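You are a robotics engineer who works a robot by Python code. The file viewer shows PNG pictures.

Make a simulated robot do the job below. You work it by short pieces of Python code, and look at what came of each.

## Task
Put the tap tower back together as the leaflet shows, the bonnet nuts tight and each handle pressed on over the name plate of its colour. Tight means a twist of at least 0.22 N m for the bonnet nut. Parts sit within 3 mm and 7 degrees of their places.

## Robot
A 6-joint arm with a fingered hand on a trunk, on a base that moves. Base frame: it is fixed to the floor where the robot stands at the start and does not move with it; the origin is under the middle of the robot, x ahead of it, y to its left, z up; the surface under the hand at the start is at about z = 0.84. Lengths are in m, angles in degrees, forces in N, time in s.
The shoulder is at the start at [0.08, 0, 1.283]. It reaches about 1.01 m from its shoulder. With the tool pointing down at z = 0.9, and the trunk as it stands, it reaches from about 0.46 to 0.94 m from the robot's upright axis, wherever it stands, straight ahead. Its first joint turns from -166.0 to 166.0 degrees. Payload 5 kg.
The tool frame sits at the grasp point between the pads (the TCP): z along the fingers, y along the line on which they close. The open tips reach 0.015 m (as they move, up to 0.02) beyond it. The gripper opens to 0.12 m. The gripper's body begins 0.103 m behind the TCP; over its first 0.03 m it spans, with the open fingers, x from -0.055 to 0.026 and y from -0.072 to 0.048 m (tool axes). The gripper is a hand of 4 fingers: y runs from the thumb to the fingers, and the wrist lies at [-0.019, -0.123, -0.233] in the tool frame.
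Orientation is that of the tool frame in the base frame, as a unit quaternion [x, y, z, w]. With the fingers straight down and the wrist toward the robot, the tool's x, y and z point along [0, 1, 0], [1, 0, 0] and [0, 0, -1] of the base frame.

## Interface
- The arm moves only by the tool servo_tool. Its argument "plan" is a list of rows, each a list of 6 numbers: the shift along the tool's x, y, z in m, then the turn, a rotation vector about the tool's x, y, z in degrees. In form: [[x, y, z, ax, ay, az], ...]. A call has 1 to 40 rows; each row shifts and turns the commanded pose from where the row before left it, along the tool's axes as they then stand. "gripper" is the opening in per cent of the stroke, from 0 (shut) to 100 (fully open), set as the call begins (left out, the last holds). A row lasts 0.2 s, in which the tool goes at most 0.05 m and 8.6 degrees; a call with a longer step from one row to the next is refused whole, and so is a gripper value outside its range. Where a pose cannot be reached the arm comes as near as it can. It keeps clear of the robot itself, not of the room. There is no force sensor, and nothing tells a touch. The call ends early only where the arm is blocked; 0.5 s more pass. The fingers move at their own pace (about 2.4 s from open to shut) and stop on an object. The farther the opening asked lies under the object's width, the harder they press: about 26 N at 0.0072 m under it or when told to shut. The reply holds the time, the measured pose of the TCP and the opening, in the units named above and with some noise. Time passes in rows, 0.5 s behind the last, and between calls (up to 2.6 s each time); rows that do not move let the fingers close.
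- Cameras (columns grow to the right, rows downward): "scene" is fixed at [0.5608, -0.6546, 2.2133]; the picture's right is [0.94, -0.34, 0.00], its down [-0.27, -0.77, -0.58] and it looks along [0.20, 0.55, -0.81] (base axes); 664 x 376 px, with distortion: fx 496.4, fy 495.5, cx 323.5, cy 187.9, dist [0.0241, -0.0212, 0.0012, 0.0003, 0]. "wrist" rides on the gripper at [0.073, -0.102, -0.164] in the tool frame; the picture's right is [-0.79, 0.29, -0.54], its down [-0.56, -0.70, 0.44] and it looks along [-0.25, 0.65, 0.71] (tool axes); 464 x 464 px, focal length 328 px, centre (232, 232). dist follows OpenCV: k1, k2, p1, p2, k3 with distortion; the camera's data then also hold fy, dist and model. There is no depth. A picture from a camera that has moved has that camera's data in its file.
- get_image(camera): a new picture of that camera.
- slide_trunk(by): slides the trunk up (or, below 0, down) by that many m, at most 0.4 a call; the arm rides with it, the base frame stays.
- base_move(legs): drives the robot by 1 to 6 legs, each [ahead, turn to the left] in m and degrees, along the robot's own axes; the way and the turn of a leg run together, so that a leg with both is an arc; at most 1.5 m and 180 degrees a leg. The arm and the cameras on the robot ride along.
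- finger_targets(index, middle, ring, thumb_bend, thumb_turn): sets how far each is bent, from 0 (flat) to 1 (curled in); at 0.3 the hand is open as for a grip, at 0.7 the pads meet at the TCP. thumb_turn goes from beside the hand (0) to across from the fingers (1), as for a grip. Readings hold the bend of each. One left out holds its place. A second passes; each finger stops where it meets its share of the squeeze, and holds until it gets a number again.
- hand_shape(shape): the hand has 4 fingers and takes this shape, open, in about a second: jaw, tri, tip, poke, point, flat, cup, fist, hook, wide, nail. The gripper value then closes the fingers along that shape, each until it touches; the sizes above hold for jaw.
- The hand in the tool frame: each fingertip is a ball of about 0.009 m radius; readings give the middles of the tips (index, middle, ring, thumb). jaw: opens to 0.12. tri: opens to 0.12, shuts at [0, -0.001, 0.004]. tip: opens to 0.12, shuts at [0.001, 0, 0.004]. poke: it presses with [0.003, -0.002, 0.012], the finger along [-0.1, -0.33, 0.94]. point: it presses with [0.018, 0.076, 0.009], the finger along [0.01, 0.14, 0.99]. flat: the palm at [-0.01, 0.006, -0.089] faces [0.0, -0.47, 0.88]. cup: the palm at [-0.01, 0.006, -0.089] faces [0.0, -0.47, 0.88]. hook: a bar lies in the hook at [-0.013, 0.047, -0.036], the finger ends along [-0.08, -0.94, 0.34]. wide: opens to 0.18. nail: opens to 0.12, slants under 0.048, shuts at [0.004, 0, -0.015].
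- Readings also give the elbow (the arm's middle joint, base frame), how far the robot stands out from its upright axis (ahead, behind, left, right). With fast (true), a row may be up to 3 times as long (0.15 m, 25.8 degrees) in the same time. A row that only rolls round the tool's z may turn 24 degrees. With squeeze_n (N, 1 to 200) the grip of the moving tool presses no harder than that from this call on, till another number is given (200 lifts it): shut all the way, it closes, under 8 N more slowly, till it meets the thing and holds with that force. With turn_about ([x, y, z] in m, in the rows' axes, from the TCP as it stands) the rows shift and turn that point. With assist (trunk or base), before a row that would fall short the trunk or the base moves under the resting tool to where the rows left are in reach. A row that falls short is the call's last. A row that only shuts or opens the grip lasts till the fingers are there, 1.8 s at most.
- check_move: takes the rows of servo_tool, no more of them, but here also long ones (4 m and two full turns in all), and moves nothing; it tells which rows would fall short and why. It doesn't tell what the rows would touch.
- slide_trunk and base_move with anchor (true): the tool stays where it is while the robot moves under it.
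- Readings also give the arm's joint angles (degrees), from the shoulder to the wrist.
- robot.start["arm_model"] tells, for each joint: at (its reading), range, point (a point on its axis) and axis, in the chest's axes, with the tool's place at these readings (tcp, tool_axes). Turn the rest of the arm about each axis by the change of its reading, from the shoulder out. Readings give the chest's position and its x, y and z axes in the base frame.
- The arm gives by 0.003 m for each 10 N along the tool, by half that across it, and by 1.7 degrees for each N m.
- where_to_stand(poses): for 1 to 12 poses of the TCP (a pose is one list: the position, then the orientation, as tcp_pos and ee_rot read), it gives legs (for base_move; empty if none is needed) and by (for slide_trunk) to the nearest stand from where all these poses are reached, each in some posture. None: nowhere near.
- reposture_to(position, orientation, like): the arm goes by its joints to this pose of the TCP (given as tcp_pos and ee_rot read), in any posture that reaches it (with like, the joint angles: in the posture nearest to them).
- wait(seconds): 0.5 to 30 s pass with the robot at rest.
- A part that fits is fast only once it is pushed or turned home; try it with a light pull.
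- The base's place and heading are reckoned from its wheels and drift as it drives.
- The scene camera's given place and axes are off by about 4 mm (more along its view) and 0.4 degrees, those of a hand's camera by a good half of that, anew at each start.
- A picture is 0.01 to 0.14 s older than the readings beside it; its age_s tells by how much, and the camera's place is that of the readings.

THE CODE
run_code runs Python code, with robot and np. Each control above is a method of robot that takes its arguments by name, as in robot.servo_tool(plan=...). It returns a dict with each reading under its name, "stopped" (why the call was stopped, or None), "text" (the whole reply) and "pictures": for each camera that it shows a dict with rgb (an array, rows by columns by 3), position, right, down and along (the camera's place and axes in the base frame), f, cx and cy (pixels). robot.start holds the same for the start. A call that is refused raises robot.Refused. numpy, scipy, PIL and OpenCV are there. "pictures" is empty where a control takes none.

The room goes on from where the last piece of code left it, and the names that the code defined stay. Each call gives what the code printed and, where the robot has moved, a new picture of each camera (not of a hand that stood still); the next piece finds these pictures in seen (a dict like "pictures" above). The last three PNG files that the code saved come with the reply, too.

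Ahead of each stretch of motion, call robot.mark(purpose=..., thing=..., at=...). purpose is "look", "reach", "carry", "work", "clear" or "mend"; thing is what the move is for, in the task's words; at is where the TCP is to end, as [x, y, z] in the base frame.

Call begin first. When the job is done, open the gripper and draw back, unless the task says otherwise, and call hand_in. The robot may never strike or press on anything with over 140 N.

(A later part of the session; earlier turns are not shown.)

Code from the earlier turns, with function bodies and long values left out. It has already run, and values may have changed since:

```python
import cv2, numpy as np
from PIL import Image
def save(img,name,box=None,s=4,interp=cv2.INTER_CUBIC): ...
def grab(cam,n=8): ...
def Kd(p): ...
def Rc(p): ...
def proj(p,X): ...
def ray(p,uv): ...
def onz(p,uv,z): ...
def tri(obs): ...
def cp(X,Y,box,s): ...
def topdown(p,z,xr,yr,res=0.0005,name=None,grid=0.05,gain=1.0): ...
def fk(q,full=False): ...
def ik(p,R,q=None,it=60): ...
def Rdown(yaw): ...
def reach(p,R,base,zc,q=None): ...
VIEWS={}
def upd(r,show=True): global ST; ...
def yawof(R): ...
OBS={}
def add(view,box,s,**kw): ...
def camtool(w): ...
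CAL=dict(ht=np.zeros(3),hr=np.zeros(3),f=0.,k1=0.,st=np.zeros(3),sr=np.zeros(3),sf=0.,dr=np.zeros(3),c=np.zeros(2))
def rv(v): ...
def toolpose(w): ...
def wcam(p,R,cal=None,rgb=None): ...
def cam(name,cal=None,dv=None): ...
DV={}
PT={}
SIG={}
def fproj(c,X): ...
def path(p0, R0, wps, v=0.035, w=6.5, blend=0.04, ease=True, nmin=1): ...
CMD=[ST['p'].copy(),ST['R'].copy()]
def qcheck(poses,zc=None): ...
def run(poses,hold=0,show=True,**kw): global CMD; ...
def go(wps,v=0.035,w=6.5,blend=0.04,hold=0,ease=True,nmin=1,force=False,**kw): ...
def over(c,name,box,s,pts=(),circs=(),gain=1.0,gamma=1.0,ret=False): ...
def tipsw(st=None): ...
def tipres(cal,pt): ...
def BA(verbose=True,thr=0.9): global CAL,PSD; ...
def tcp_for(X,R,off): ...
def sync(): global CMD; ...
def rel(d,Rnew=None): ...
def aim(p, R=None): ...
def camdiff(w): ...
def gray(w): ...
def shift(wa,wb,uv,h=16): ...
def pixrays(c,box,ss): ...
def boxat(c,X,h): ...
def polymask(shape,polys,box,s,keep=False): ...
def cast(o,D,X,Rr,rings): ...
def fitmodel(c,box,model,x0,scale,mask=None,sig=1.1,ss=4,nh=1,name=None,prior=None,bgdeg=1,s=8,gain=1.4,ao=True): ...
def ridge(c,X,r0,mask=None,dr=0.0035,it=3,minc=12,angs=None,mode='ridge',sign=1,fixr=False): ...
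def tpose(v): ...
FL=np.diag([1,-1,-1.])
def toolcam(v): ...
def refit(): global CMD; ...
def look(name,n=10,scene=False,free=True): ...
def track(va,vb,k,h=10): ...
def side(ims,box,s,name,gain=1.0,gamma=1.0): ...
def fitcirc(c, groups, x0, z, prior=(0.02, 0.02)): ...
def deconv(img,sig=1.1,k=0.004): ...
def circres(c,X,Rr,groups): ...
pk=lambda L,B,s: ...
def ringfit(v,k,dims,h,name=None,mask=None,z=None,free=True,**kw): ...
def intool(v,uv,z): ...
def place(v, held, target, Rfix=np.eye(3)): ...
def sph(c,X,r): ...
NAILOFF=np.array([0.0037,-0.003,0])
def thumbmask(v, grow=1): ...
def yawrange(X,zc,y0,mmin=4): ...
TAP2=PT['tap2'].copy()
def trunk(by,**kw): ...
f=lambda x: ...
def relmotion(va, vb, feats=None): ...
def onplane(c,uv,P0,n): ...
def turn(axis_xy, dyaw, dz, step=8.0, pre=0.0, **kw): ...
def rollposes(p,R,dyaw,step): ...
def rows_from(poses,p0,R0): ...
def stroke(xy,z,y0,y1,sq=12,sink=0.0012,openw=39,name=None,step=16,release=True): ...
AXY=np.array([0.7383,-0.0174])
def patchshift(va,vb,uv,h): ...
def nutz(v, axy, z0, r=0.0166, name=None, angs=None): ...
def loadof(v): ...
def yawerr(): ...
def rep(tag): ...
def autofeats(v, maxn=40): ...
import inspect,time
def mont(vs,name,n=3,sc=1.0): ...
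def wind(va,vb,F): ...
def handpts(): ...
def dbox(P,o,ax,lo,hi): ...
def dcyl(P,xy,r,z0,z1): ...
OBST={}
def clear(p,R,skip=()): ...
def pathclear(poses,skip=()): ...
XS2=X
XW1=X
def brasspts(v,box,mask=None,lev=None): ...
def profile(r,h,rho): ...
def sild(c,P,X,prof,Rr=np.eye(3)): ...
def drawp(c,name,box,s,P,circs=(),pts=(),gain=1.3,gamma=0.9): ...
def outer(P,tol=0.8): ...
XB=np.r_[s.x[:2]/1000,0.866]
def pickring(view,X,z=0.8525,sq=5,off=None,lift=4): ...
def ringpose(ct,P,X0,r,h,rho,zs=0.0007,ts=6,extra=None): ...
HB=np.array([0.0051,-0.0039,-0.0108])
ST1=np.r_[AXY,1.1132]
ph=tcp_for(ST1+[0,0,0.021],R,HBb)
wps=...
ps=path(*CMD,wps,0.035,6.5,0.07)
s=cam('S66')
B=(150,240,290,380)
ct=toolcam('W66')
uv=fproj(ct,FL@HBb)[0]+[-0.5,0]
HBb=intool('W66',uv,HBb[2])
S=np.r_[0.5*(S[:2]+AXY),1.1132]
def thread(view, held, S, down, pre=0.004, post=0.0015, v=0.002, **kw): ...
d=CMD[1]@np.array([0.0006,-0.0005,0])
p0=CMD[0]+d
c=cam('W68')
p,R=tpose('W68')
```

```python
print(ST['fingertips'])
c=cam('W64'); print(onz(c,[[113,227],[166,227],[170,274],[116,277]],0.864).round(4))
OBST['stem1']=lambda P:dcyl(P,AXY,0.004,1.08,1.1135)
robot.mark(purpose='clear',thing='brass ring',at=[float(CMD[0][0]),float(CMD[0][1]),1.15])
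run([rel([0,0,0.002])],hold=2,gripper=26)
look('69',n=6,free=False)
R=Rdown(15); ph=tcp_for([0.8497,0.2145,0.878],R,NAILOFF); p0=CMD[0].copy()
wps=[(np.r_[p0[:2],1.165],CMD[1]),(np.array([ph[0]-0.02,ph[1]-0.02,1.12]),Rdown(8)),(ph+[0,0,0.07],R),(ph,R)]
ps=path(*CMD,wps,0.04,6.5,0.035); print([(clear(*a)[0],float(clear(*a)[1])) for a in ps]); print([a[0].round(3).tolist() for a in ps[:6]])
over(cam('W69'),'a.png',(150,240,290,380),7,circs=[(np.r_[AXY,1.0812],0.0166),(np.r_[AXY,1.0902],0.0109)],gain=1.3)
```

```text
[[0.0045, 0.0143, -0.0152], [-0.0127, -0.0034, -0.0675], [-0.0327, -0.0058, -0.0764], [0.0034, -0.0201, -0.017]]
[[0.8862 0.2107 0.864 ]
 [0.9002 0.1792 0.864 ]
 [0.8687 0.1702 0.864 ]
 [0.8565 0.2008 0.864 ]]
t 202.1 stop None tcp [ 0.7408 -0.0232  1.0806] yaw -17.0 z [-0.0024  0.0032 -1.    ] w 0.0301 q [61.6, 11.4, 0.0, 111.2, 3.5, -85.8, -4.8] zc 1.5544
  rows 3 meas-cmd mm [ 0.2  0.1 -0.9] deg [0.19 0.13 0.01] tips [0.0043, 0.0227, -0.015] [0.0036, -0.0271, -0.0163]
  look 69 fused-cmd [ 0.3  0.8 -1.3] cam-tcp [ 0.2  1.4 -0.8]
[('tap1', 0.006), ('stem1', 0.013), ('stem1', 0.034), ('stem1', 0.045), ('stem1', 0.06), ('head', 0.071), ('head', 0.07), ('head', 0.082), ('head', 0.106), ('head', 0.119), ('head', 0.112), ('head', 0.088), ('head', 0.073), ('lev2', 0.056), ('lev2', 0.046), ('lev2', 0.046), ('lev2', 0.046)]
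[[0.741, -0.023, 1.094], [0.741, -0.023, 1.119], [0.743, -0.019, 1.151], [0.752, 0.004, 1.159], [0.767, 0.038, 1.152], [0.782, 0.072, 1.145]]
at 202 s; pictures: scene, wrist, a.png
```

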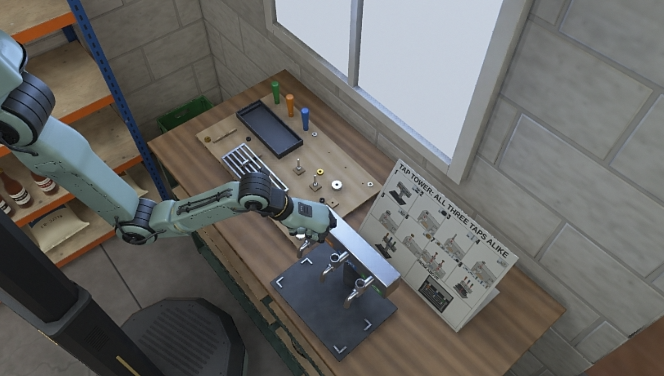

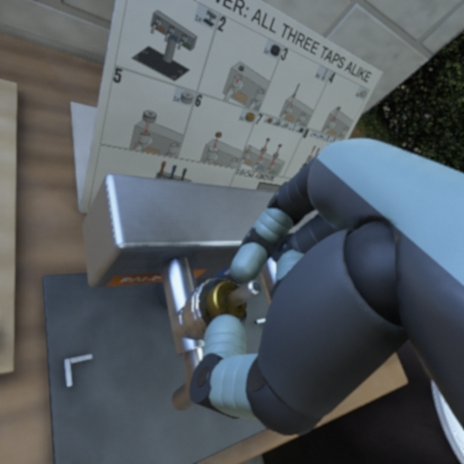

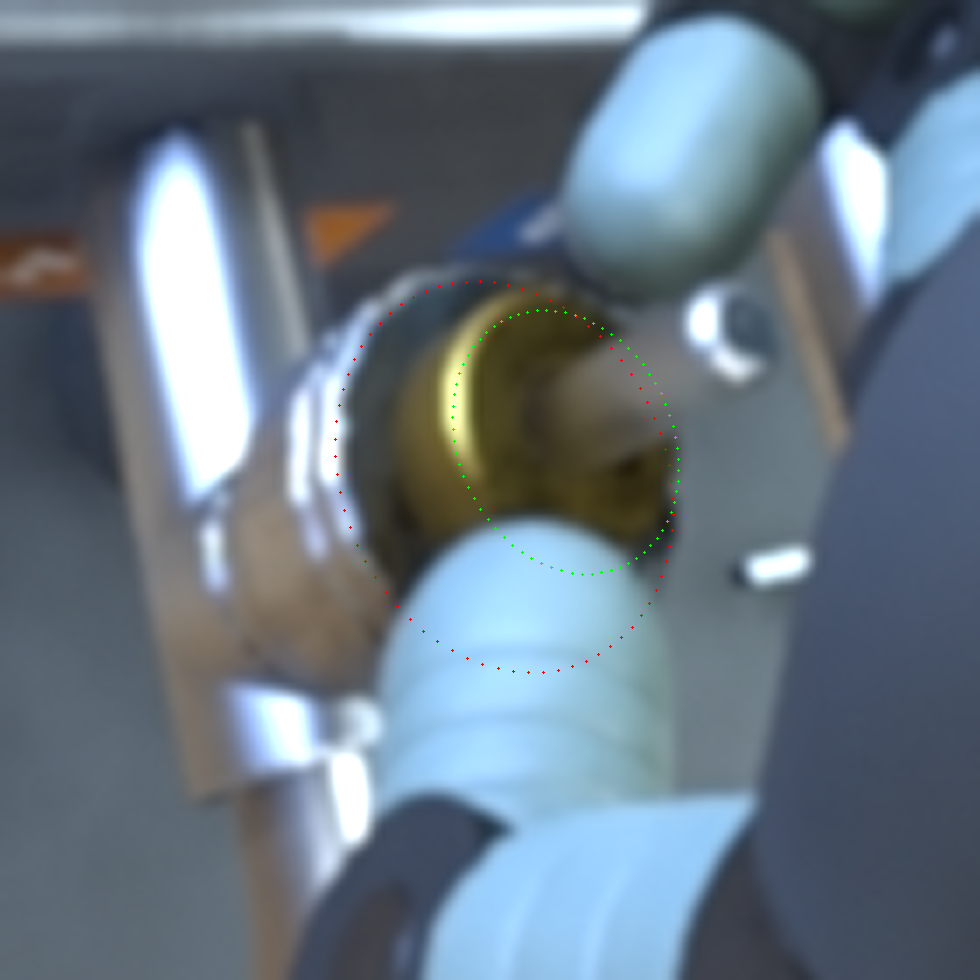

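```python
R=Rdown(22); ph=tcp_for([0.8497,0.2145,0.878],R,NAILOFF); p0=CMD[0].copy()
wps=[(np.r_[p0[:2],1.16],CMD[1]),(np.array([ph[0]-0.02,ph[1]-0.02,1.11]),Rdown(12)),(ph+[0,0,0.07],R),(ph,R)]
ps=path(*CMD,wps,0.04,6.5,0.035); print(pathclear(ps[3:]))
robot.mark(purpose='reach',thing='black seal',at=[float(ph[0]),float(ph[1]),0.853])
go(wps,v=0.04,blend=0.035,gripper=24,squeeze_n=200)
look('70',n=10,scene=True)
mk=thumbmask('W70',2)
X,d,e=ringfit('W70',XS2,(0.0088,0.0037,0.005),26,'a.png',z=0.8625,mask=mk); print(X,d,e,tpose('W70')[1].T@(X-tpose('W70')[0]))
s=cam('S70'); over(s,'b.png',boxat(s,np.r_[TAP2[:2],1.07],55),8,gain=1.0)
```

```text
('lev2', np.float64(0.042))
t 205.7 stop None tcp [0.8555 0.2125 0.8794] yaw 22.0 z [ 0.0011  0.0017 -1.    ] w 0.0284 q [40.1, 22.5, 0.0, 60.3, 18.3, -49.3, -31.0] zc 1.5544
  rows 16 meas-cmd mm [1.6 0.3 1.4] deg [ 0.1  -0.06  0.02] tips [0.0045, 0.0232, -0.0144] [0.0033, -0.0249, -0.0173]
  look 70 fused-cmd [1.  0.2 0.5] cam-tcp [ 0.9  0.2 -0.7]
[0.8488 0.2145 0.8625] [0.0086 0.0039 0.0066] 19.716860722049567 [ 0.0042 -0.0049  0.016 ]
at 206 s; pictures: scene, wrist, a.png, b.png
```

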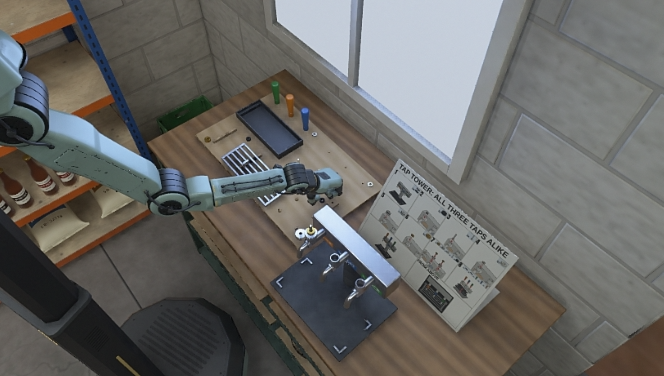

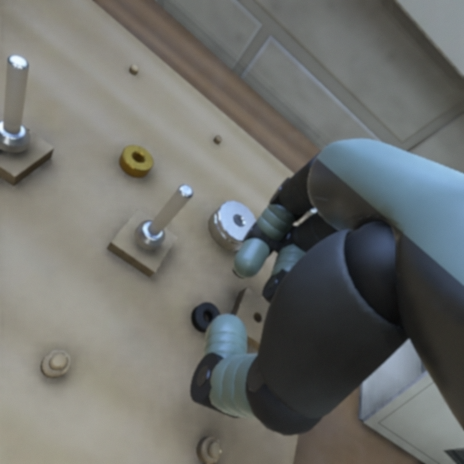

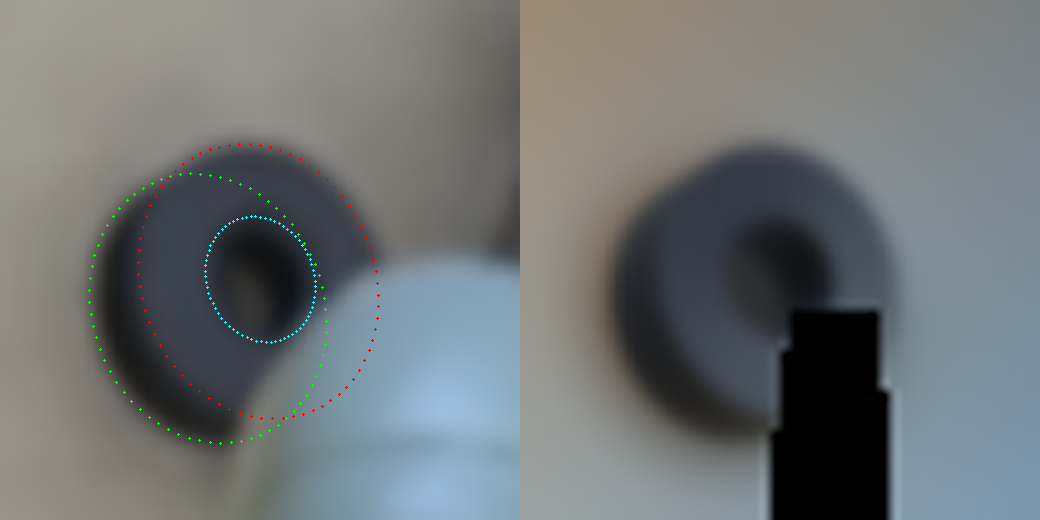

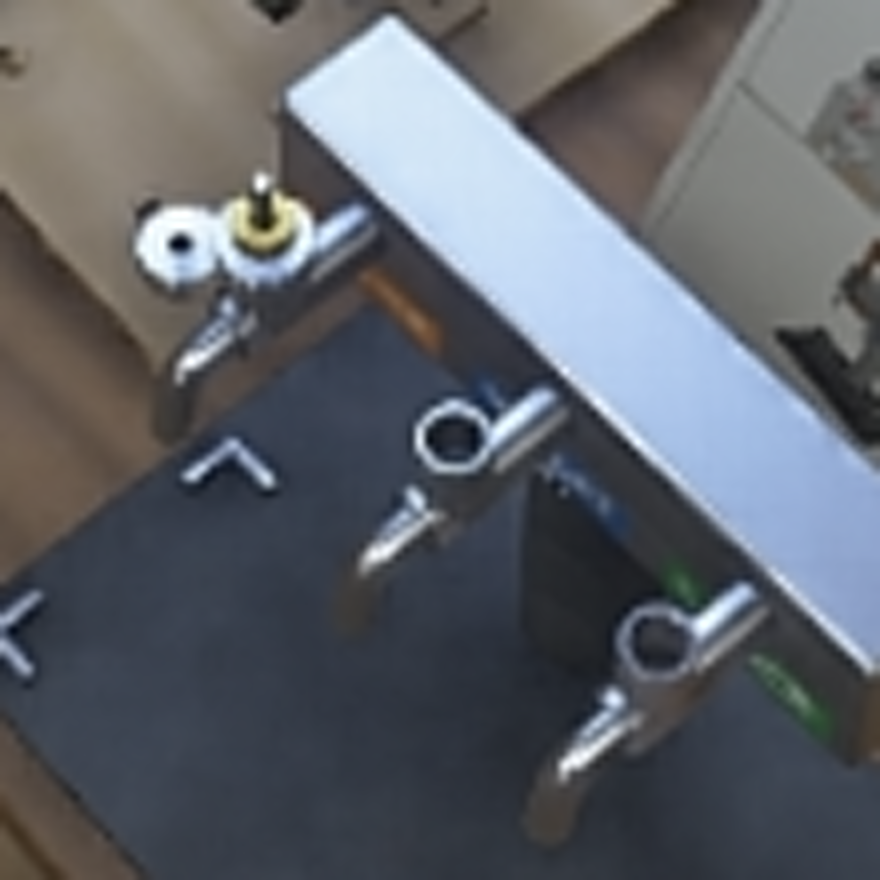

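```python
def fmask(v,grow=1.5,index=True):
    ct=toolcam(v); t=np.array(VIEWS[v]['st']['fingertips']); m=np.zeros((464*4,464*4),np.uint8)
    for k,dirv in ((3,(-4,70)),(0,(28,-45))):
        if k==0 and not index: continue
        X=FL@t[k]; uv=fproj(ct,X)[0]; r=ct['f']*0.0093/np.linalg.norm(X-ct['position'])+grow
        if k==3: r+=1
        cv2.line(m,tuple(np.round(uv*4+1.5).astype(int).tolist()),tuple(np.round((uv+dirv)*4+1.5).astype(int).tolist()),1,int(2*r*4))
        if k==3: cv2.line(m,tuple(np.round((uv+(-1,14))*4).astype(int).tolist()),tuple(np.round((uv+dirv)*4).astype(int).tolist()),1,int(2*(r+3)*4))
    return m[2::4,2::4]==0
mk=fmask('W70')
X,d,e=ringfit('W70',XS2,(0.0088,0.0037,0.005),24,'a.png',z=0.8625,mask=mk); print(X,d,e,tpose('W70')[1].T@(X-tpose('W70')[0]))
XS=X
print(tri([(cam('W70'),fproj(cam('W70'),X)[0]),(cam('W64'),fproj(cam('W64'),XS2)[0])]))
c=cam('W70'); over(c,'b.png',(0,30,280,290),4,pts=[PT['lev2'],PT['brassM'],PT['nutC'],[0.816,0.36,0.9205]],gain=1.1)
```

```text
[0.8489 0.2144 0.8625] [0.0088 0.0037 0.0061] 6.8022053644494145 [ 0.0041 -0.0049  0.016 ]
(array([0.8513, 0.2139, 0.8588]), [array([-0.1, -0.3]), array([0.3, 0.2])])
at 206 s; pictures: a.png, b.png
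```

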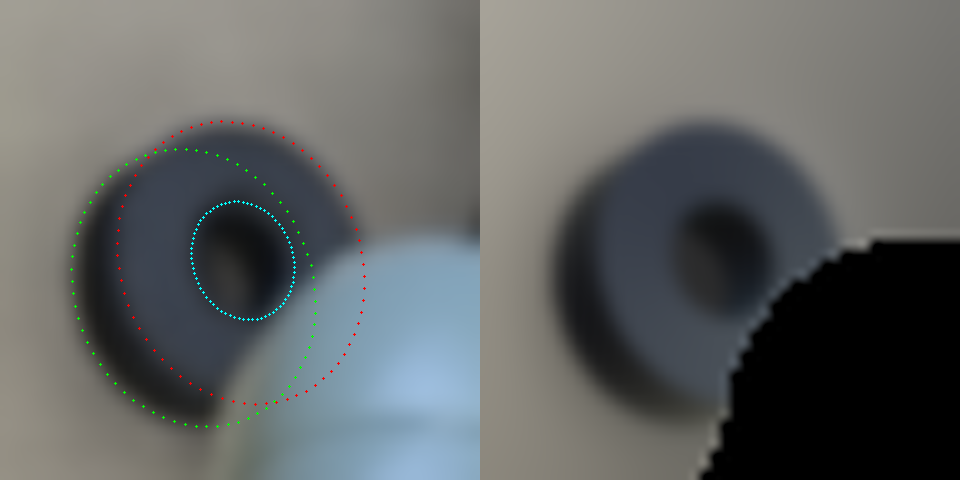

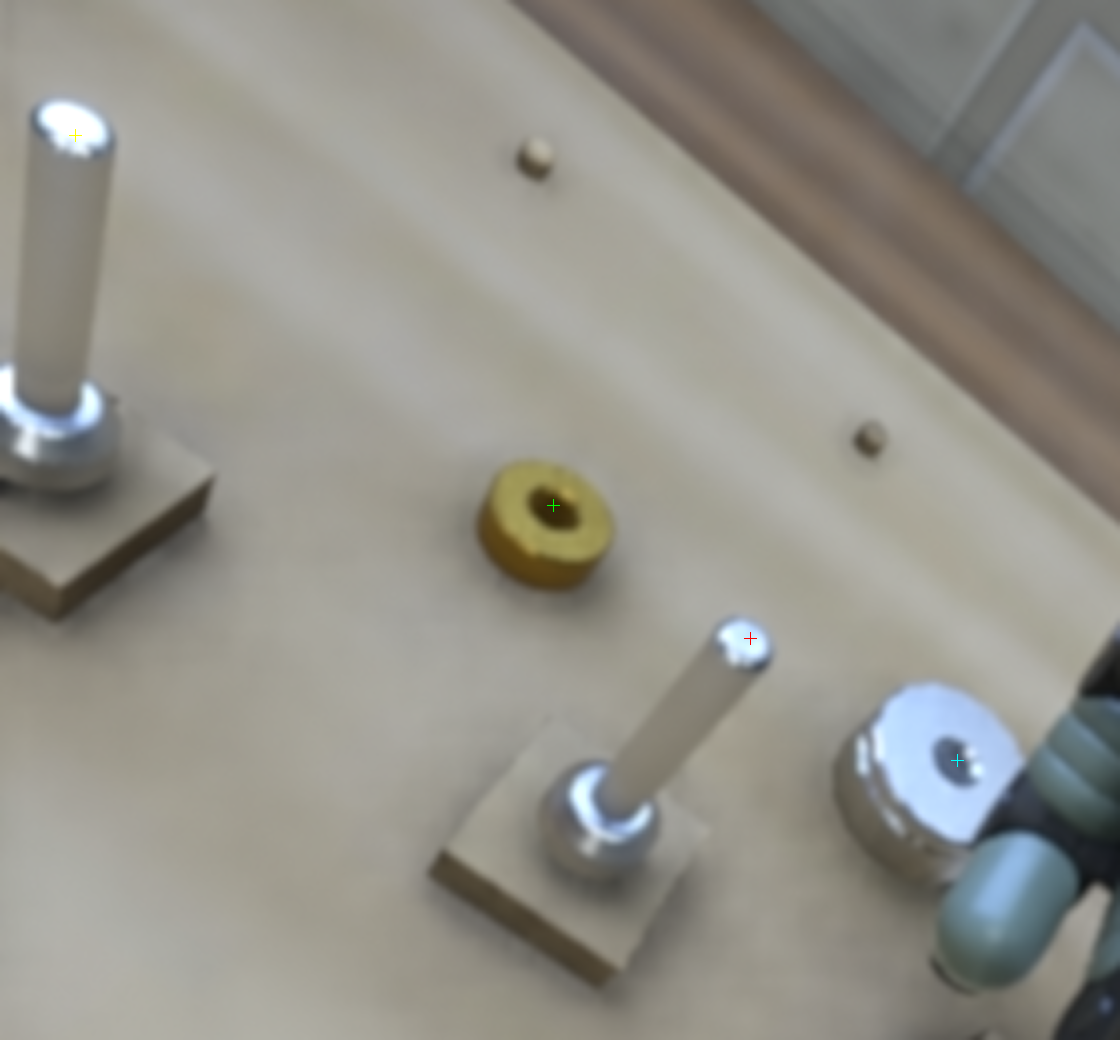

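```python
B=(0,30,280,290)
add('W70',B,4,lev2=(743,644),lev3=(73,127),brassM=(553,507),nutC=(958,761),ball2=(601,820),pegA=(537,152),pegB=(872,434))
OBS[('W70','sealCt')]=fproj(cam('W70'),XS)[0]; OBS[('W64','sealCt')]=fproj(cam('W64'),XS2)[0]; OBS[('W64','wash1')]=fproj(cam('W64'),XW1)[0]
SIG[('W70','sealCt')]=SIG[('W64','sealCt')]=0.3
print([(v,k) for v,k in OBS if v in('W48','W43','W37','W53')])
B=(0,0,260,340)
add('W48',B,4,lev3=(296,371),pegA=(516,416),pegB=(641,562))
over(cam('W64'),'a.png',(0,60,200,320),5,pts=[PT['nutC'],PT['wash1']],gain=1.1)
```

```text
[('W37', 'wash2'), ('W43', 'tap1'), ('W43', 'w_t1'), ('W48', 'w_t1'), ('W48', 'nutA'), ('W48', 'nutC'), ('W48', 'brassT'), ('W48', 'sealC'), ('W48', 'wash1'), ('W48', 'wash3'), ('W48', 'lev3'), ('W48', 'tap2'), ('W48', 'Lbl'), ('W48', 'trFR'), ('W48', 'trBR'), ('W48', 'grBR'), ('W53', 'tap2'), ('W53', 'tap3')]
at 206 s; pictures: a.png
```

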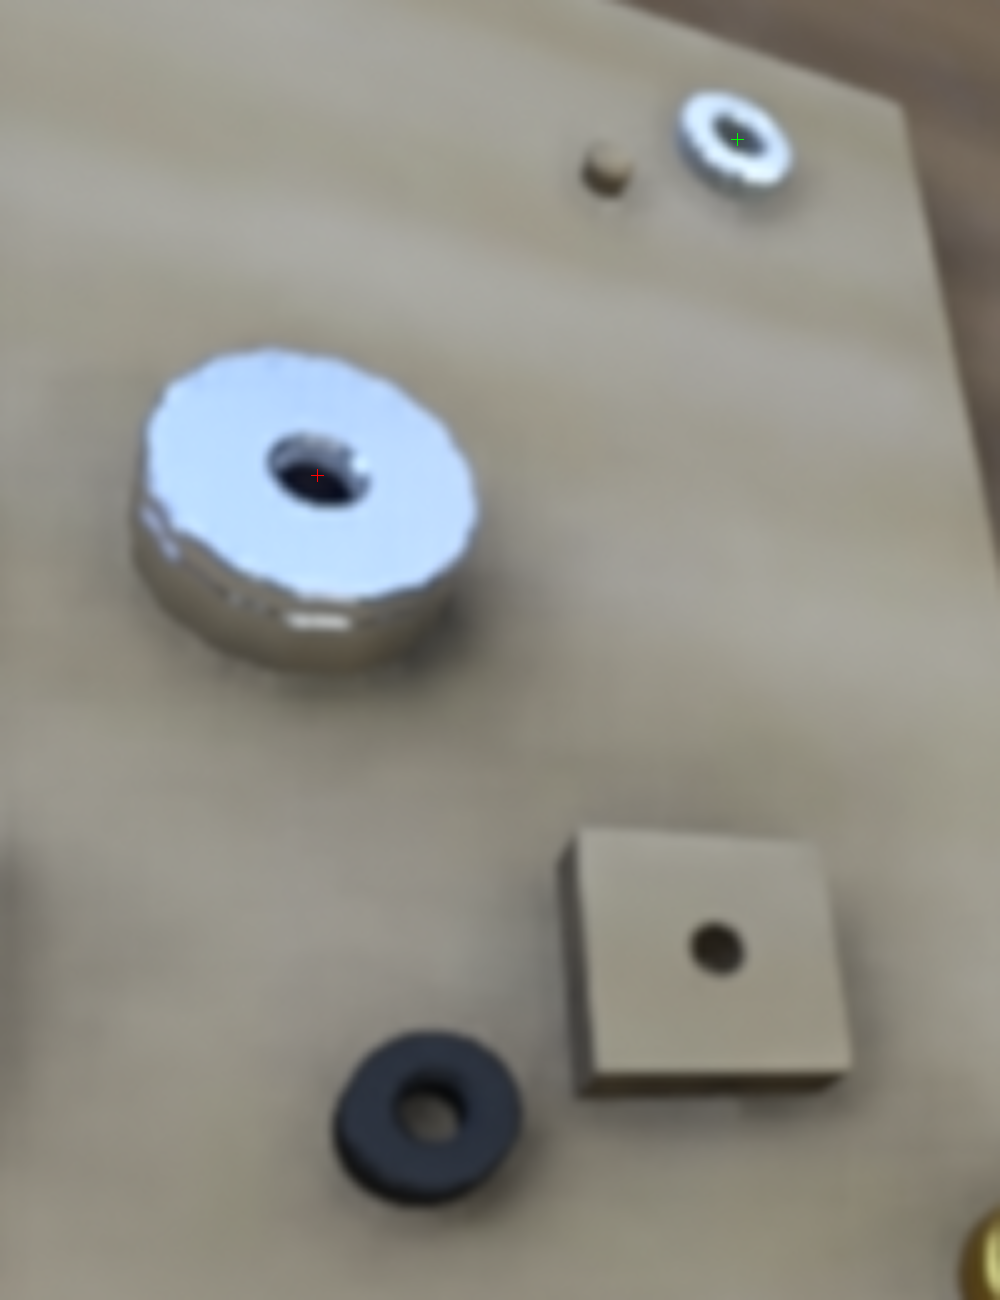

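```python
import copy
CAL0=copy.deepcopy(CAL); PT0=copy.deepcopy(PT); DV0=copy.deepcopy(DV)
add('W64',(0,60,200,320),5,nutC=(319,469),bh1=(718,948)); add('W48',(0,0,260,340),4,bh1=(571,819))
OBS[('W64','brassT')]=fproj(cam('W64'),XB)[0]
c=cam('W60'); ims=[]
for v in ['W60','W57','W62','W48']:
    c=cam(v)
    for k,X0 in (('tap2',[0.772,-0.105,1.0746]),('tap3',[0.805,-0.193,1.0746])):
        uv=fproj(c,X0)[0]
        if uv.min()<15 or uv.max()>450: continue
        x,y=np.round(uv).astype(int); bx=(x-22,y-22,x+22,y+22)
        if bx[3]>464: bx=(x-22,420,x+22,464)
        ims.append(over(c,None,bx,8,circs=[(X0,0.0129),(X0,0.0094)],ret=True)); cv2.putText(ims[-1],v+k,(5,20),0,0.6,(255,255,0),1)
while len(ims)%4: ims.append(0*ims[0])
Image.fromarray(np.vstack([np.hstack(ims[i:i+4]) for i in range(0,len(ims),4)])).save('a.png')
t=time.time(); BA(); print(time.time()-t)
for k in PT: 
    if k in PSD: print(k,PT[k].round(4),(PSD[k]).round(1),((PT[k]-PT0[k])*1000).round(1) if k in PT0 else '')
```

```text
ht [0.0002 0.0041 0.0032] +- [0.0006 0.0008 0.0011]
hr [-0.0024 -0.0013  0.0018] +- [0.0019 0.0017 0.0012]
f 0.0019 +- 0.0027
k1 0.0036 +- 0.0032
st [-0.0088 -0.0102 -0.0004] +- [0.0025 0.0032 0.0043]
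sr [-0.0033  0.0045 -0.0069] +- [0.0015 0.0016 0.0018]
sf -0.0043 +- 0.0031
dr [-0.002  -0.0018 -0.0052] +- [0.0007 0.0016 0.002 ]
c [-0.0342 -0.4467] +- [0.7062 0.6566]
rms 0.33 {('S0', 'plBL'): [2.7, -1.6], ('W1', 'nutC'): [-0.2, 0.9], ('W1', 'Lbr'): [-0.0, 1.0], ('W1', 'plBL'): [-1.0, -0.4], ('W1', 'hdBL'): [-1.7, 0.4], ('W18', 'lfTR'): [1.1, 0.5], ('W2', 'trFR'): [0.9, -0.1], ('W48', 'trFR'): [1.5, -0.6], ('W53', 'tap2'): [0.9, 0.9]}
4.091043472290039
Lbl [0.7376 0.031  0.8546] [0.7 0.6 1.5] [ 0.4 -0.5 -0.2]
Lbr [ 0.8399 -0.2321  0.8604] [1.1 1.  2. ] [ 0.5 -0.7 -0.4]
Lfl [ 0.6222 -0.0149  0.8545] [0.8 0.7 2. ] [ 0.3 -0.6 -0.1]
brassT [0.8523 0.1383 0.8651] [0.6 0.6 1.1] [ 0.4 -0.4 -0.6]
grFL [0.5758 0.4945 0.8777] [0.9 1.  2.3] [ 0.4 -0.1 -0.3]
gtop [0.8424 0.7075 0.9529] [1.4 1.1 1.5] [ 0.5 -0.1 -0.3]
lev1 [0.8783 0.1907 0.9202] [0.7 0.6 1.2] [ 0.4 -0.3 -0.4]
nutA [0.7418 0.1106 0.8728] [0.8 0.7 1.6] [ 0.4 -0.3 -0.4]
nutB [0.7961 0.1992 0.8727] [0.6 0.5 1.2] [ 0.5 -0.3 -0.7]
nutC [0.9153 0.25   0.8726] [0.8 0.5 1.3] [ 0.1 -0.4  0.5]
otop [0.8729 0.6233 0.9544] [1.5 1.5 2.1] [ 0.5 -0.1 -0.2]
plBL [0.8188 0.077  0.8451] [1.1 0.6 2.4] [ 0.3 -0.6 -0.1]
plFL [ 0.6065 -0.0076  0.8444] [0.8 0.7 2. ] [ 0.3 -0.6 -0.1]
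sealA [0.6452 0.5646 0.8605] [0.9 0.6 1.5] [ 0.4  0.1 -0.5]
sealB [0.69   0.5619 0.8605] [1.1 1.3 2.5] [ 0.4 -0.2 -0.1]
sealC [0.8504 0.2143 0.8597] [0.7 0.6 1.3] [ 0.5 -0.3 -0.3]
tap1 [ 0.7388 -0.0175  1.0742] [0.5 0.5 1. ] [ 0.3 -0.4 -0.4]
tap2 [ 0.7726 -0.1057  1.075 ] [0.7 0.6 1.1] [ 0.6 -0.6 -0.4]
trBL [0.7785 0.7219 0.8839] [1.3 1.  1.4] [ 0.4 -0.1 -0.4]
trBR [0.8689 0.4705 0.8816] [1.1 1.1 1.8] [-0.3 -0.3  1.7]
trFR [0.7664 0.4337 0.8832] [0.9 0.7 1.2] [-0.3  0.1 -0.6]
wash1 [1.025  0.2197 0.8614] [1.  0.6 1.3] [ 0.4 -0.4 -0.1]
bdBL [0.8604 0.7771 0.8554] [2.4 1.7 2. ] [ 0.5 -0.1 -0.3]
brassF [0.55   0.6098 0.8622] [0.8 0.9 2.4] [ 0.5 -0.  -0.1]
st1a [0.6607 0.6189 0.8674] [1.2 0.8 1.8] [ 0.5  0.  -0.6]
trFL [0.6785 0.6878 0.8817] [1.3 1.2 1.7] [ 0.5 -0.  -0.6]
grBL [0.6684 0.5293 0.8824] [1.  1.2 2.3] [ 0.3 -0.1 -0.2]
wash2 [0.9251 0.3328 0.8605] [0.6 0.6 1.1] [ 0.6 -0.4 -0.5]
wash3 [0.9235 0.4995 0.862 ] [1.2 1.3 1.8] [ 1.5 -0.1 -1.4]
st1b [0.5695 0.5861 0.8599] [1.2 0.8 4.2] [ 0.5  0.1 -0.4]
trFLb [0.6767 0.6867 0.8569] [2.  1.7 2.6] [ 0.5 -0.  -0.5]
hdBL [0.8124 0.0637 1.0627] [2.3 0.7 3. ] [ 0.  -0.5 -0. ]
hdFL [0.7663 0.0433 1.0605] [1.5 0.8 2.8] [ 0.2 -0.5 -0.2]
Lfr [ 0.725  -0.2765  0.8596] [1.  1.  1.8] [ 0.1 -0.7 -0.6]
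plFR [ 0.7187 -0.2936  0.8474] [0.9 1.  1.9] [ 0.1 -0.7 -0.6]
ball1 [0.8786 0.1897 0.8712] [0.8 0.6 1.4] [ 0.4 -0.3 -0.3]
brassM [0.8831 0.3275 0.8654] [0.9 0.7 1.6] [ 0.1 -0.8  0.6]
lev2 [0.848  0.2756 0.9203] [0.6 0.5 1. ] [ 0.6 -0.3 -0.8]
bh1 [0.878  0.1904 0.8657] [1.  0.6 1.7] 
grBR [0.7574 0.2845 0.8786] [1.8 4.4 6.2] 
lev3 [0.8178 0.3608 0.9203] [1.4 2.2 2.4] 
lfBL [0.9126 0.0651 0.8452] [1.4 0.7 2. ] 
lfTL [1.0567 0.118  1.1027] [1.3 0.9 1.4] 
lfTR [ 1.199  -0.2777  1.1055] [1.4 1.2 1.6] 
pegA [0.9463 0.4064 0.8585] [3.3 2.8 3.2] 
pegB [0.9755 0.3209 0.8586] [2.4 1.2 2.3] 
sealCt [0.8505 0.2142 0.8616] [1.1 0.5 2.2] 
tap3 [ 0.8077 -0.194   1.075 ] [1.  1.4 2.8] 
w_t1 [ 0.7384 -0.0171  1.0757] [0.6 0.5 1.4]
at 206 s; pictures: a.png
```

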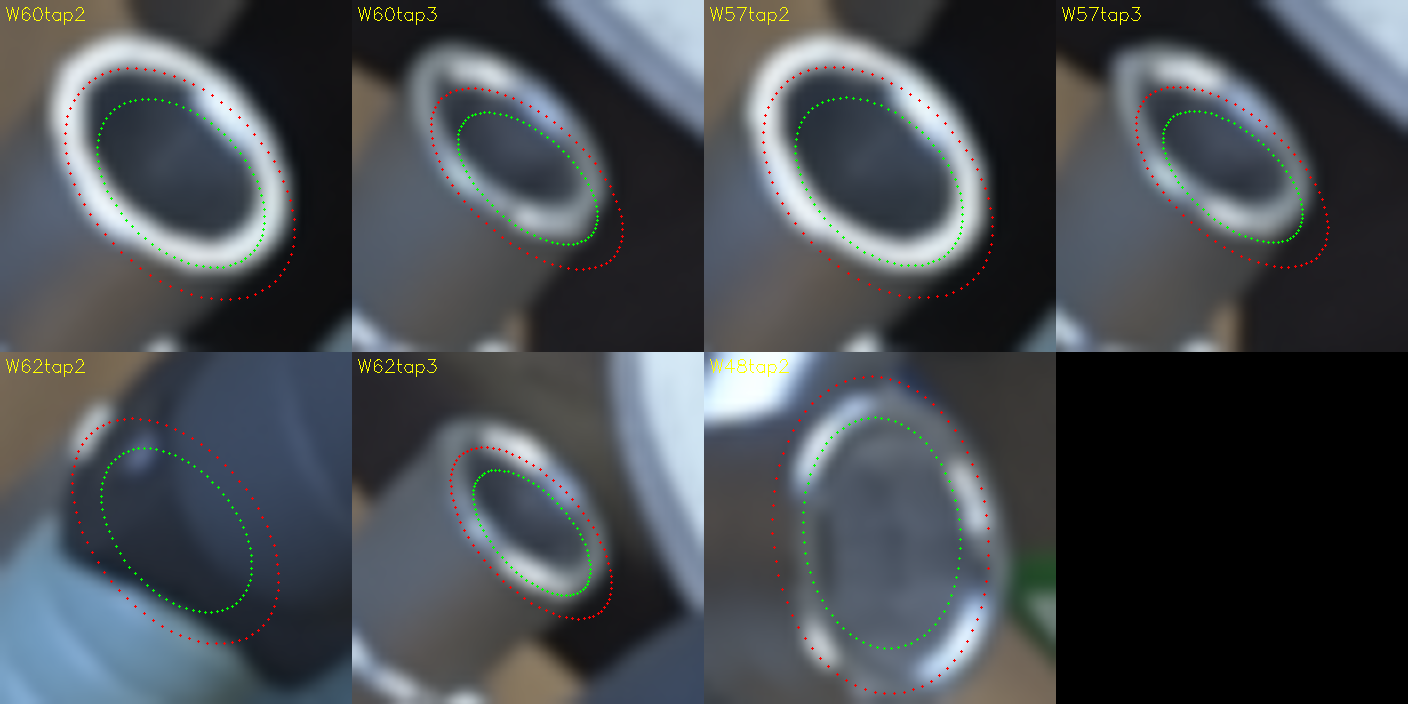

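```python
ims=[]
for v in ['W55','W58','W60','W62']:
    c=cam(v)
    for k,X0 in (('tap2',[0.7735,-0.108,1.0746]),('tap3',[0.809,-0.199,1.0746])):
        if v=='W62' and k=='tap2': continue
        X,r,n,e,pts=ridge(c,X0,0.011,dr=0.004,minc=10); Xo,ro,no,eo,_=ridge(c,X,0.0129,dr=0.002,mode='edge',sign=-1,minc=8); Xi,ri,ni,ei,_=ridge(c,X,0.0094,dr=0.002,mode='edge',sign=1,minc=8)
        print(v,k,X.round(4),round(r,4),n,round(e,2),'|',Xo.round(4),round(ro,4),no,round(eo,2),'|',Xi.round(4),round(ri,4),ni)
        Xm=(X+Xo+Xi)/3; OBS[(v,k)]=fproj(c,Xm)[0]; SIG[(v,k)]=0.7
        x,y=np.round(fproj(c,X)[0]).astype(int); ims.append(over(c,None,(x-22,y-22,x+22,y+22),8,circs=[(Xm,0.0129),(Xm,0.0094)],ret=True))
    OBS[(v,'stem1')]=None; del OBS[(v,'stem1')]
while len(ims)%4: ims.append(0*ims[0])
Image.fromarray(np.vstack([np.hstack(ims[i:i+4]) for i in range(0,len(ims),4)])).save('a.png')
s=cam('S70')
for k,X0 in (('tap2',[0.773,-0.106,1.0746]),('tap3',[0.807,-0.195,1.0746])):
    X,r,n,e,pts=ridge(s,X0,0.011,dr=0.006,minc=8); print('scene',k,X.round(4),round(r,4),n,round(e,2),[ (v,fproj(s,X)[0]-OBS[(v,k)]) for v,kk in OBS if kk==k and v[0]=='S'])
BA(False); print([PT[k].round(4) for k in ('tap1','tap2','tap3')],np.linalg.norm(PT['tap2']-PT['tap1']),np.linalg.norm(PT['tap3']-PT['tap2']),CAL['ht'])
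```

```text
W55 tap2 [ 0.7742 -0.1071  1.0746] 0.0114 60 0.31 | [ 0.774  -0.1074  1.0746] 0.0132 60 0.24 | [ 0.7741 -0.1075  1.0746] 0.0098 52
W55 tap3 [ 0.8087 -0.1952  1.0746] 0.0111 60 0.27 | [ 0.8087 -0.196   1.0746] 0.0134 60 0.25 | [ 0.8082 -0.1954  1.0746] 0.0089 54
W58 tap2 [ 0.7743 -0.1072  1.0746] 0.0114 60 0.26 | [ 0.774  -0.1075  1.0746] 0.0131 60 0.26 | [ 0.7741 -0.1074  1.0746] 0.0098 53
W58 tap3 [ 0.8086 -0.1954  1.0746] 0.0111 60 0.29 | [ 0.8087 -0.1962  1.0746] 0.0136 59 0.24 | [ 0.8082 -0.1955  1.0746] 0.0089 51
W60 tap2 [ 0.7741 -0.1072  1.0746] 0.0114 60 0.29 | [ 0.7739 -0.1076  1.0746] 0.0132 60 0.25 | [ 0.774  -0.1075  1.0746] 0.0098 53
W60 tap3 [ 0.8087 -0.1954  1.0746] 0.011 60 0.26 | [ 0.8086 -0.1962  1.0746] 0.0135 60 0.25 | [ 0.8084 -0.1954  1.0746] 0.0088 52
W62 tap3 [ 0.8081 -0.1945  1.0746] 0.011 60 0.37 | [ 0.8083 -0.1946  1.0746] 0.0135 43 0.21 | [ 0.8072 -0.1951  1.0746] 0.0086 42
scene tap2 [ 0.7732 -0.1058  1.0746] 0.0112 58 0.61 [('S0', array([0.3299, 0.1526]))]
scene tap3 [ 0.8082 -0.1948  1.0746] 0.0115 57 0.94 [('S0', array([0.3149, 0.2802]))]
[array([ 0.739 , -0.0181,  1.0738]), array([ 0.7732, -0.1065,  1.0745]), array([ 0.8077, -0.1946,  1.0746])] 0.09480097226050098 0.09462989384889298 [-0.0004  0.0044  0.0036]
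at 206 s; pictures: a.png
```

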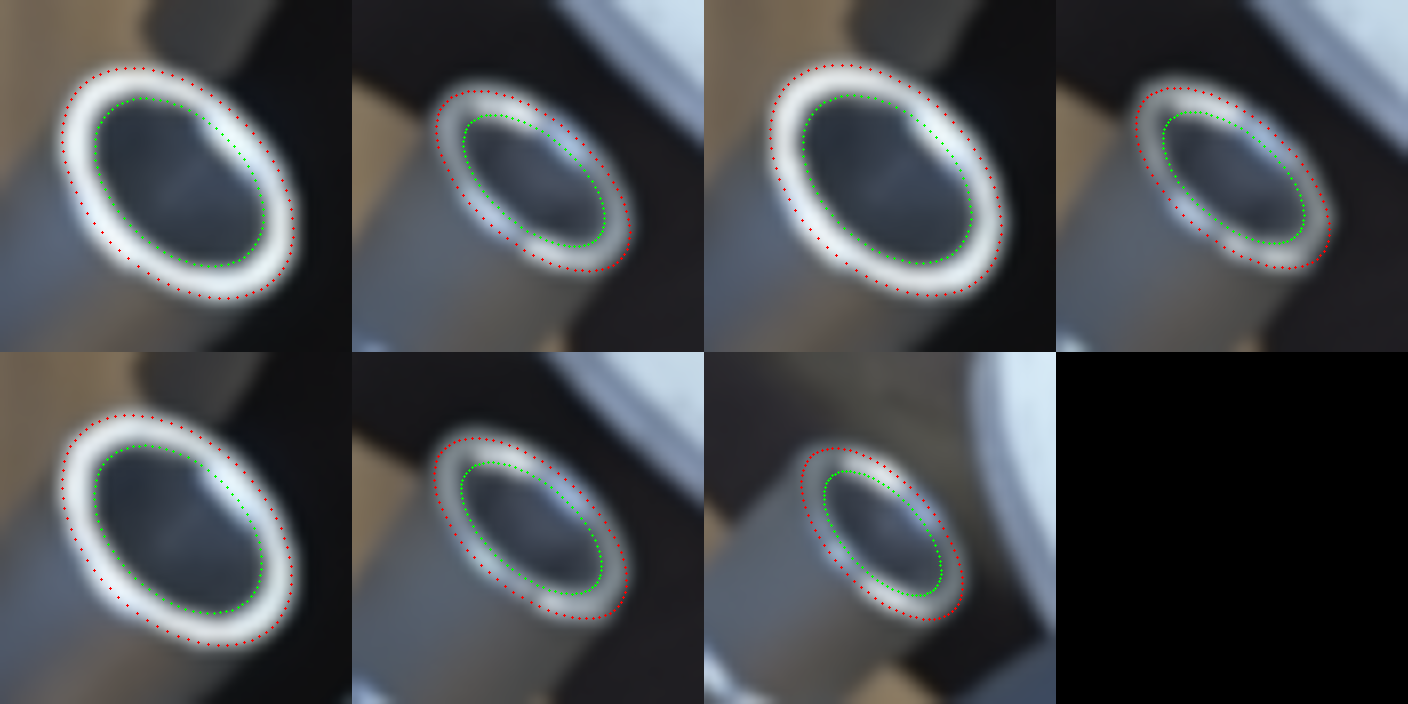

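```python
print(PT['sealCt'],PT['sealC'],PT['wash1'],PT['nutC'],PT['brassT'],PT['lev2'])
XS=onz(cam('W70'),OBS[('W70','sealCt')],0.8618)[0]; print(XS)
pickring('W70',XS,z=0.8522,off=np.array([0.0037,-0.0035,0]))
look('71',n=12)
over(cam('W71'),'a.png',(180,220,320,380),6,gain=1.3)
```

```text
[0.8505 0.2137 0.8615] [0.8506 0.2138 0.8593] [1.0253 0.2191 0.861 ] [0.9155 0.2494 0.8722] [0.8525 0.1377 0.8647] [0.8482 0.275  0.92  ]
[0.8503 0.2138 0.8618]
t 207.4 stop None tcp [0.8544 0.2117 0.853 ] yaw 22.0 z [ 0.0039  0.0022 -1.    ] w 0.0284 q [40.1, 23.8, 0.0, 53.3, 20.0, -44.0, -33.5] zc 1.5544
  rows 6 meas-cmd mm [0.9 0.1 1.5] deg [ 0.12 -0.21  0.02] tips [0.0045, 0.0232, -0.0144] [0.0033, -0.0249, -0.0173]
t 208.7 stop None tcp [0.8547 0.2116 0.853 ] yaw 22.0 z [ 0.0039  0.0022 -1.    ] w 0.0128 q [40.2, 23.9, 0.0, 53.3, 20.0, -44.0, -33.6] zc 1.5544
  rows 1 meas-cmd mm [1.2 0.  1.5] deg [ 0.12 -0.21  0.02] tips [0.0051, 0.0129, -0.0152] [0.0032, -0.0196, -0.0163]
t 210.2 stop None tcp [0.8524 0.2101 0.8827] yaw 22.0 z [ 0.0039  0.0022 -1.    ] w 0.0102 q [40.2, 21.9, 0.0, 61.8, 18.1, -50.2, -30.7] zc 1.5544
  rows 5 meas-cmd mm [-1.1 -1.5 -0.8] deg [ 0.12 -0.21  0.02] tips [0.0051, 0.0129, -0.0152] [0.003, -0.0182, -0.0165]
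tips apart 31.2
  look 71 fused-cmd [-0.5 -0.5 -0.3] cam-tcp [0.1 0.8 0.3]
at 210 s; pictures: scene, wrist, a.png
```

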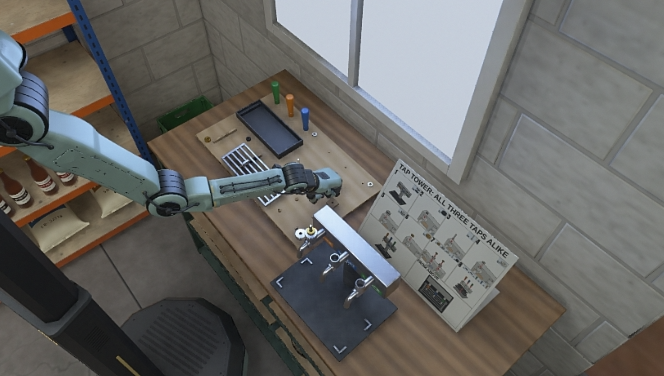

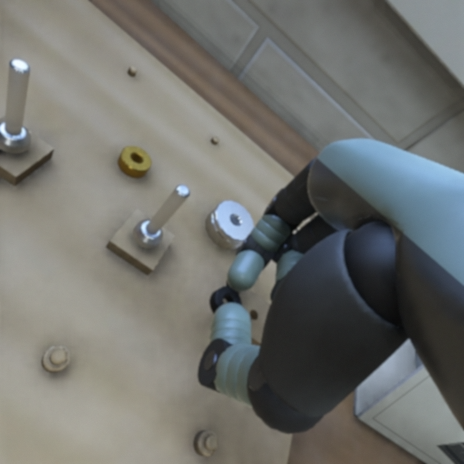

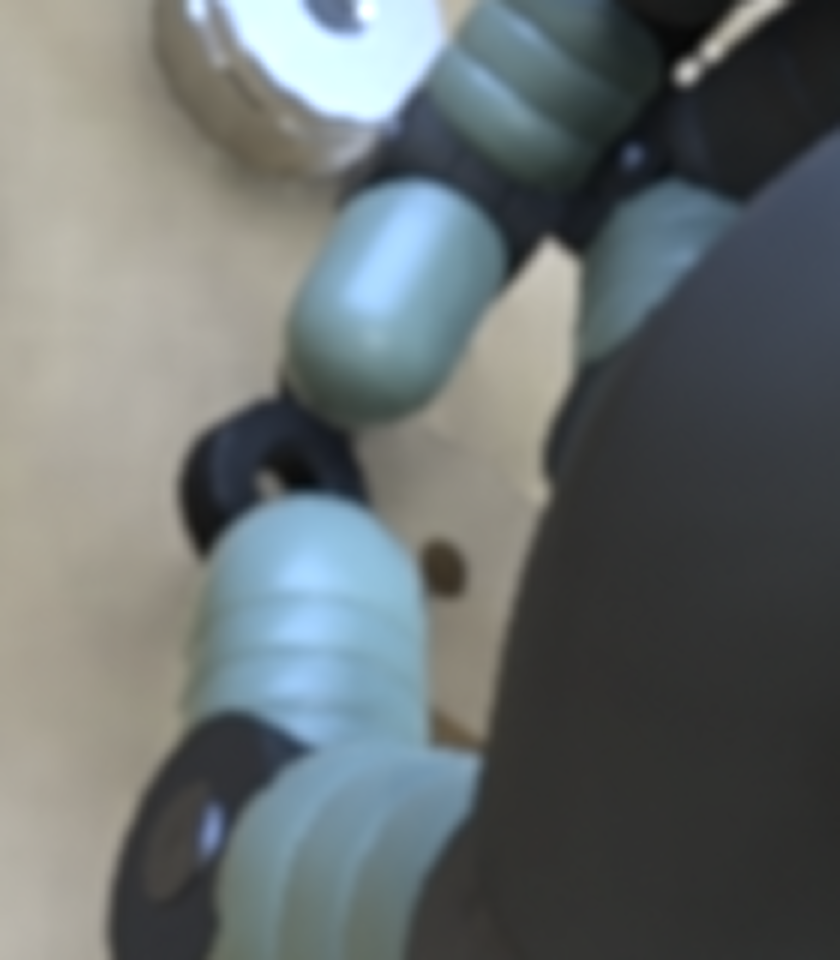

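```python
B=(180,220,320,380)
mk71=polymask((464,464),[[(175,720),(190,570),(215,525),(265,490),(330,482),(390,505),(435,570),(445,760)],[(270,330),(272,392),(310,410),(350,435),(400,430),(520,300),(420,150)]],B,6)
def heldfit(v,mk,X0,dims,name='a.png',h=24,tilt=True,prior=(0,0,0.15,0.15)):
    ct=toolcam(v); X0=FL@np.array(X0)
    x,e=fitmodel(ct,boxat(ct,X0,h),lambda x:(np.r_[x[:2],X0[2]],rv(np.radians([x[2],x[3],0])) if tilt else np.eye(3),[(dims[0],dims[1],-dims[2],0)]),[X0[0],X0[1],0,0],[0.0005,0.0005,2,2],mask=mk,name=name,s=10,sig=0.9,gain=1.8,prior=list(prior),ao=False)
    Rr=rv(np.radians([x[2],x[3],0])); return FL@np.r_[x[:2],X0[2]],FL@Rr[:,2],x[2:],e
print(heldfit('W71',mk71,[0.004,-0.004,-0.0096],(0.0088,0.0037,0.006)))
print(heldfit('W71',mk71,[0.004,-0.004,-0.0096],(0.0088,0.0037,0.006),tilt=False,name='b.png'))
for z in (-0.014,-0.012,-0.0096,-0.007,-0.005,-0.002): print(z,heldfit('W71',mk71,[0.004-(z+0.0096)*0.45,-0.004+(z+0.0096)*0.65,z],(0.0088,0.0037,0.006),name=None))
side([VIEWS[v]['rgb'] for v in ['W8','W9','W39','W71']],(200,260,270,330),6,'c.png',gain=1.5)
```

```text
(array([ 0.0053, -0.0037, -0.0096]), array([ 0.0184, -0.0298, -0.9994]), array([-1.7082,  1.0538]), 6.551707235545291)
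(array([ 0.0053, -0.0036, -0.0096]), array([ 0.,  0., -1.]), array([0., 0.]), 6.7245635063868985)
-0.014 (array([ 0.0069, -0.0063, -0.014 ]), array([-0.0259,  0.0135, -0.9996]), array([ 0.772 , -1.4827]), 6.554483871459694)
-0.012 (array([ 0.0062, -0.0051, -0.012 ]), array([-0.0167, -0.0099, -0.9998]), array([-0.5647, -0.9553]), 6.508250753753847)
-0.0096 (array([ 0.0053, -0.0037, -0.0096]), array([ 0.0184, -0.0298, -0.9994]), array([-1.7082,  1.0538]), 6.551707235545291)
-0.007 (array([ 0.0044, -0.0021, -0.007 ]), array([ 0.0408, -0.0524, -0.9978]), array([-3.0068,  2.3416]), 6.6876200187372525)
-0.005 (array([ 0.0037, -0.0009, -0.005 ]), array([ 0.0408, -0.0931, -0.9948]), array([-5.3432,  2.3424]), 8.066584280827808)
-0.002 (array([ 0.0027,  0.0009, -0.002 ]), array([ 0.1018, -0.1018, -0.9896]), array([-5.8556,  5.8515]), 8.455629561464871)
at 210 s; pictures: a.png, b.png, c.png
```

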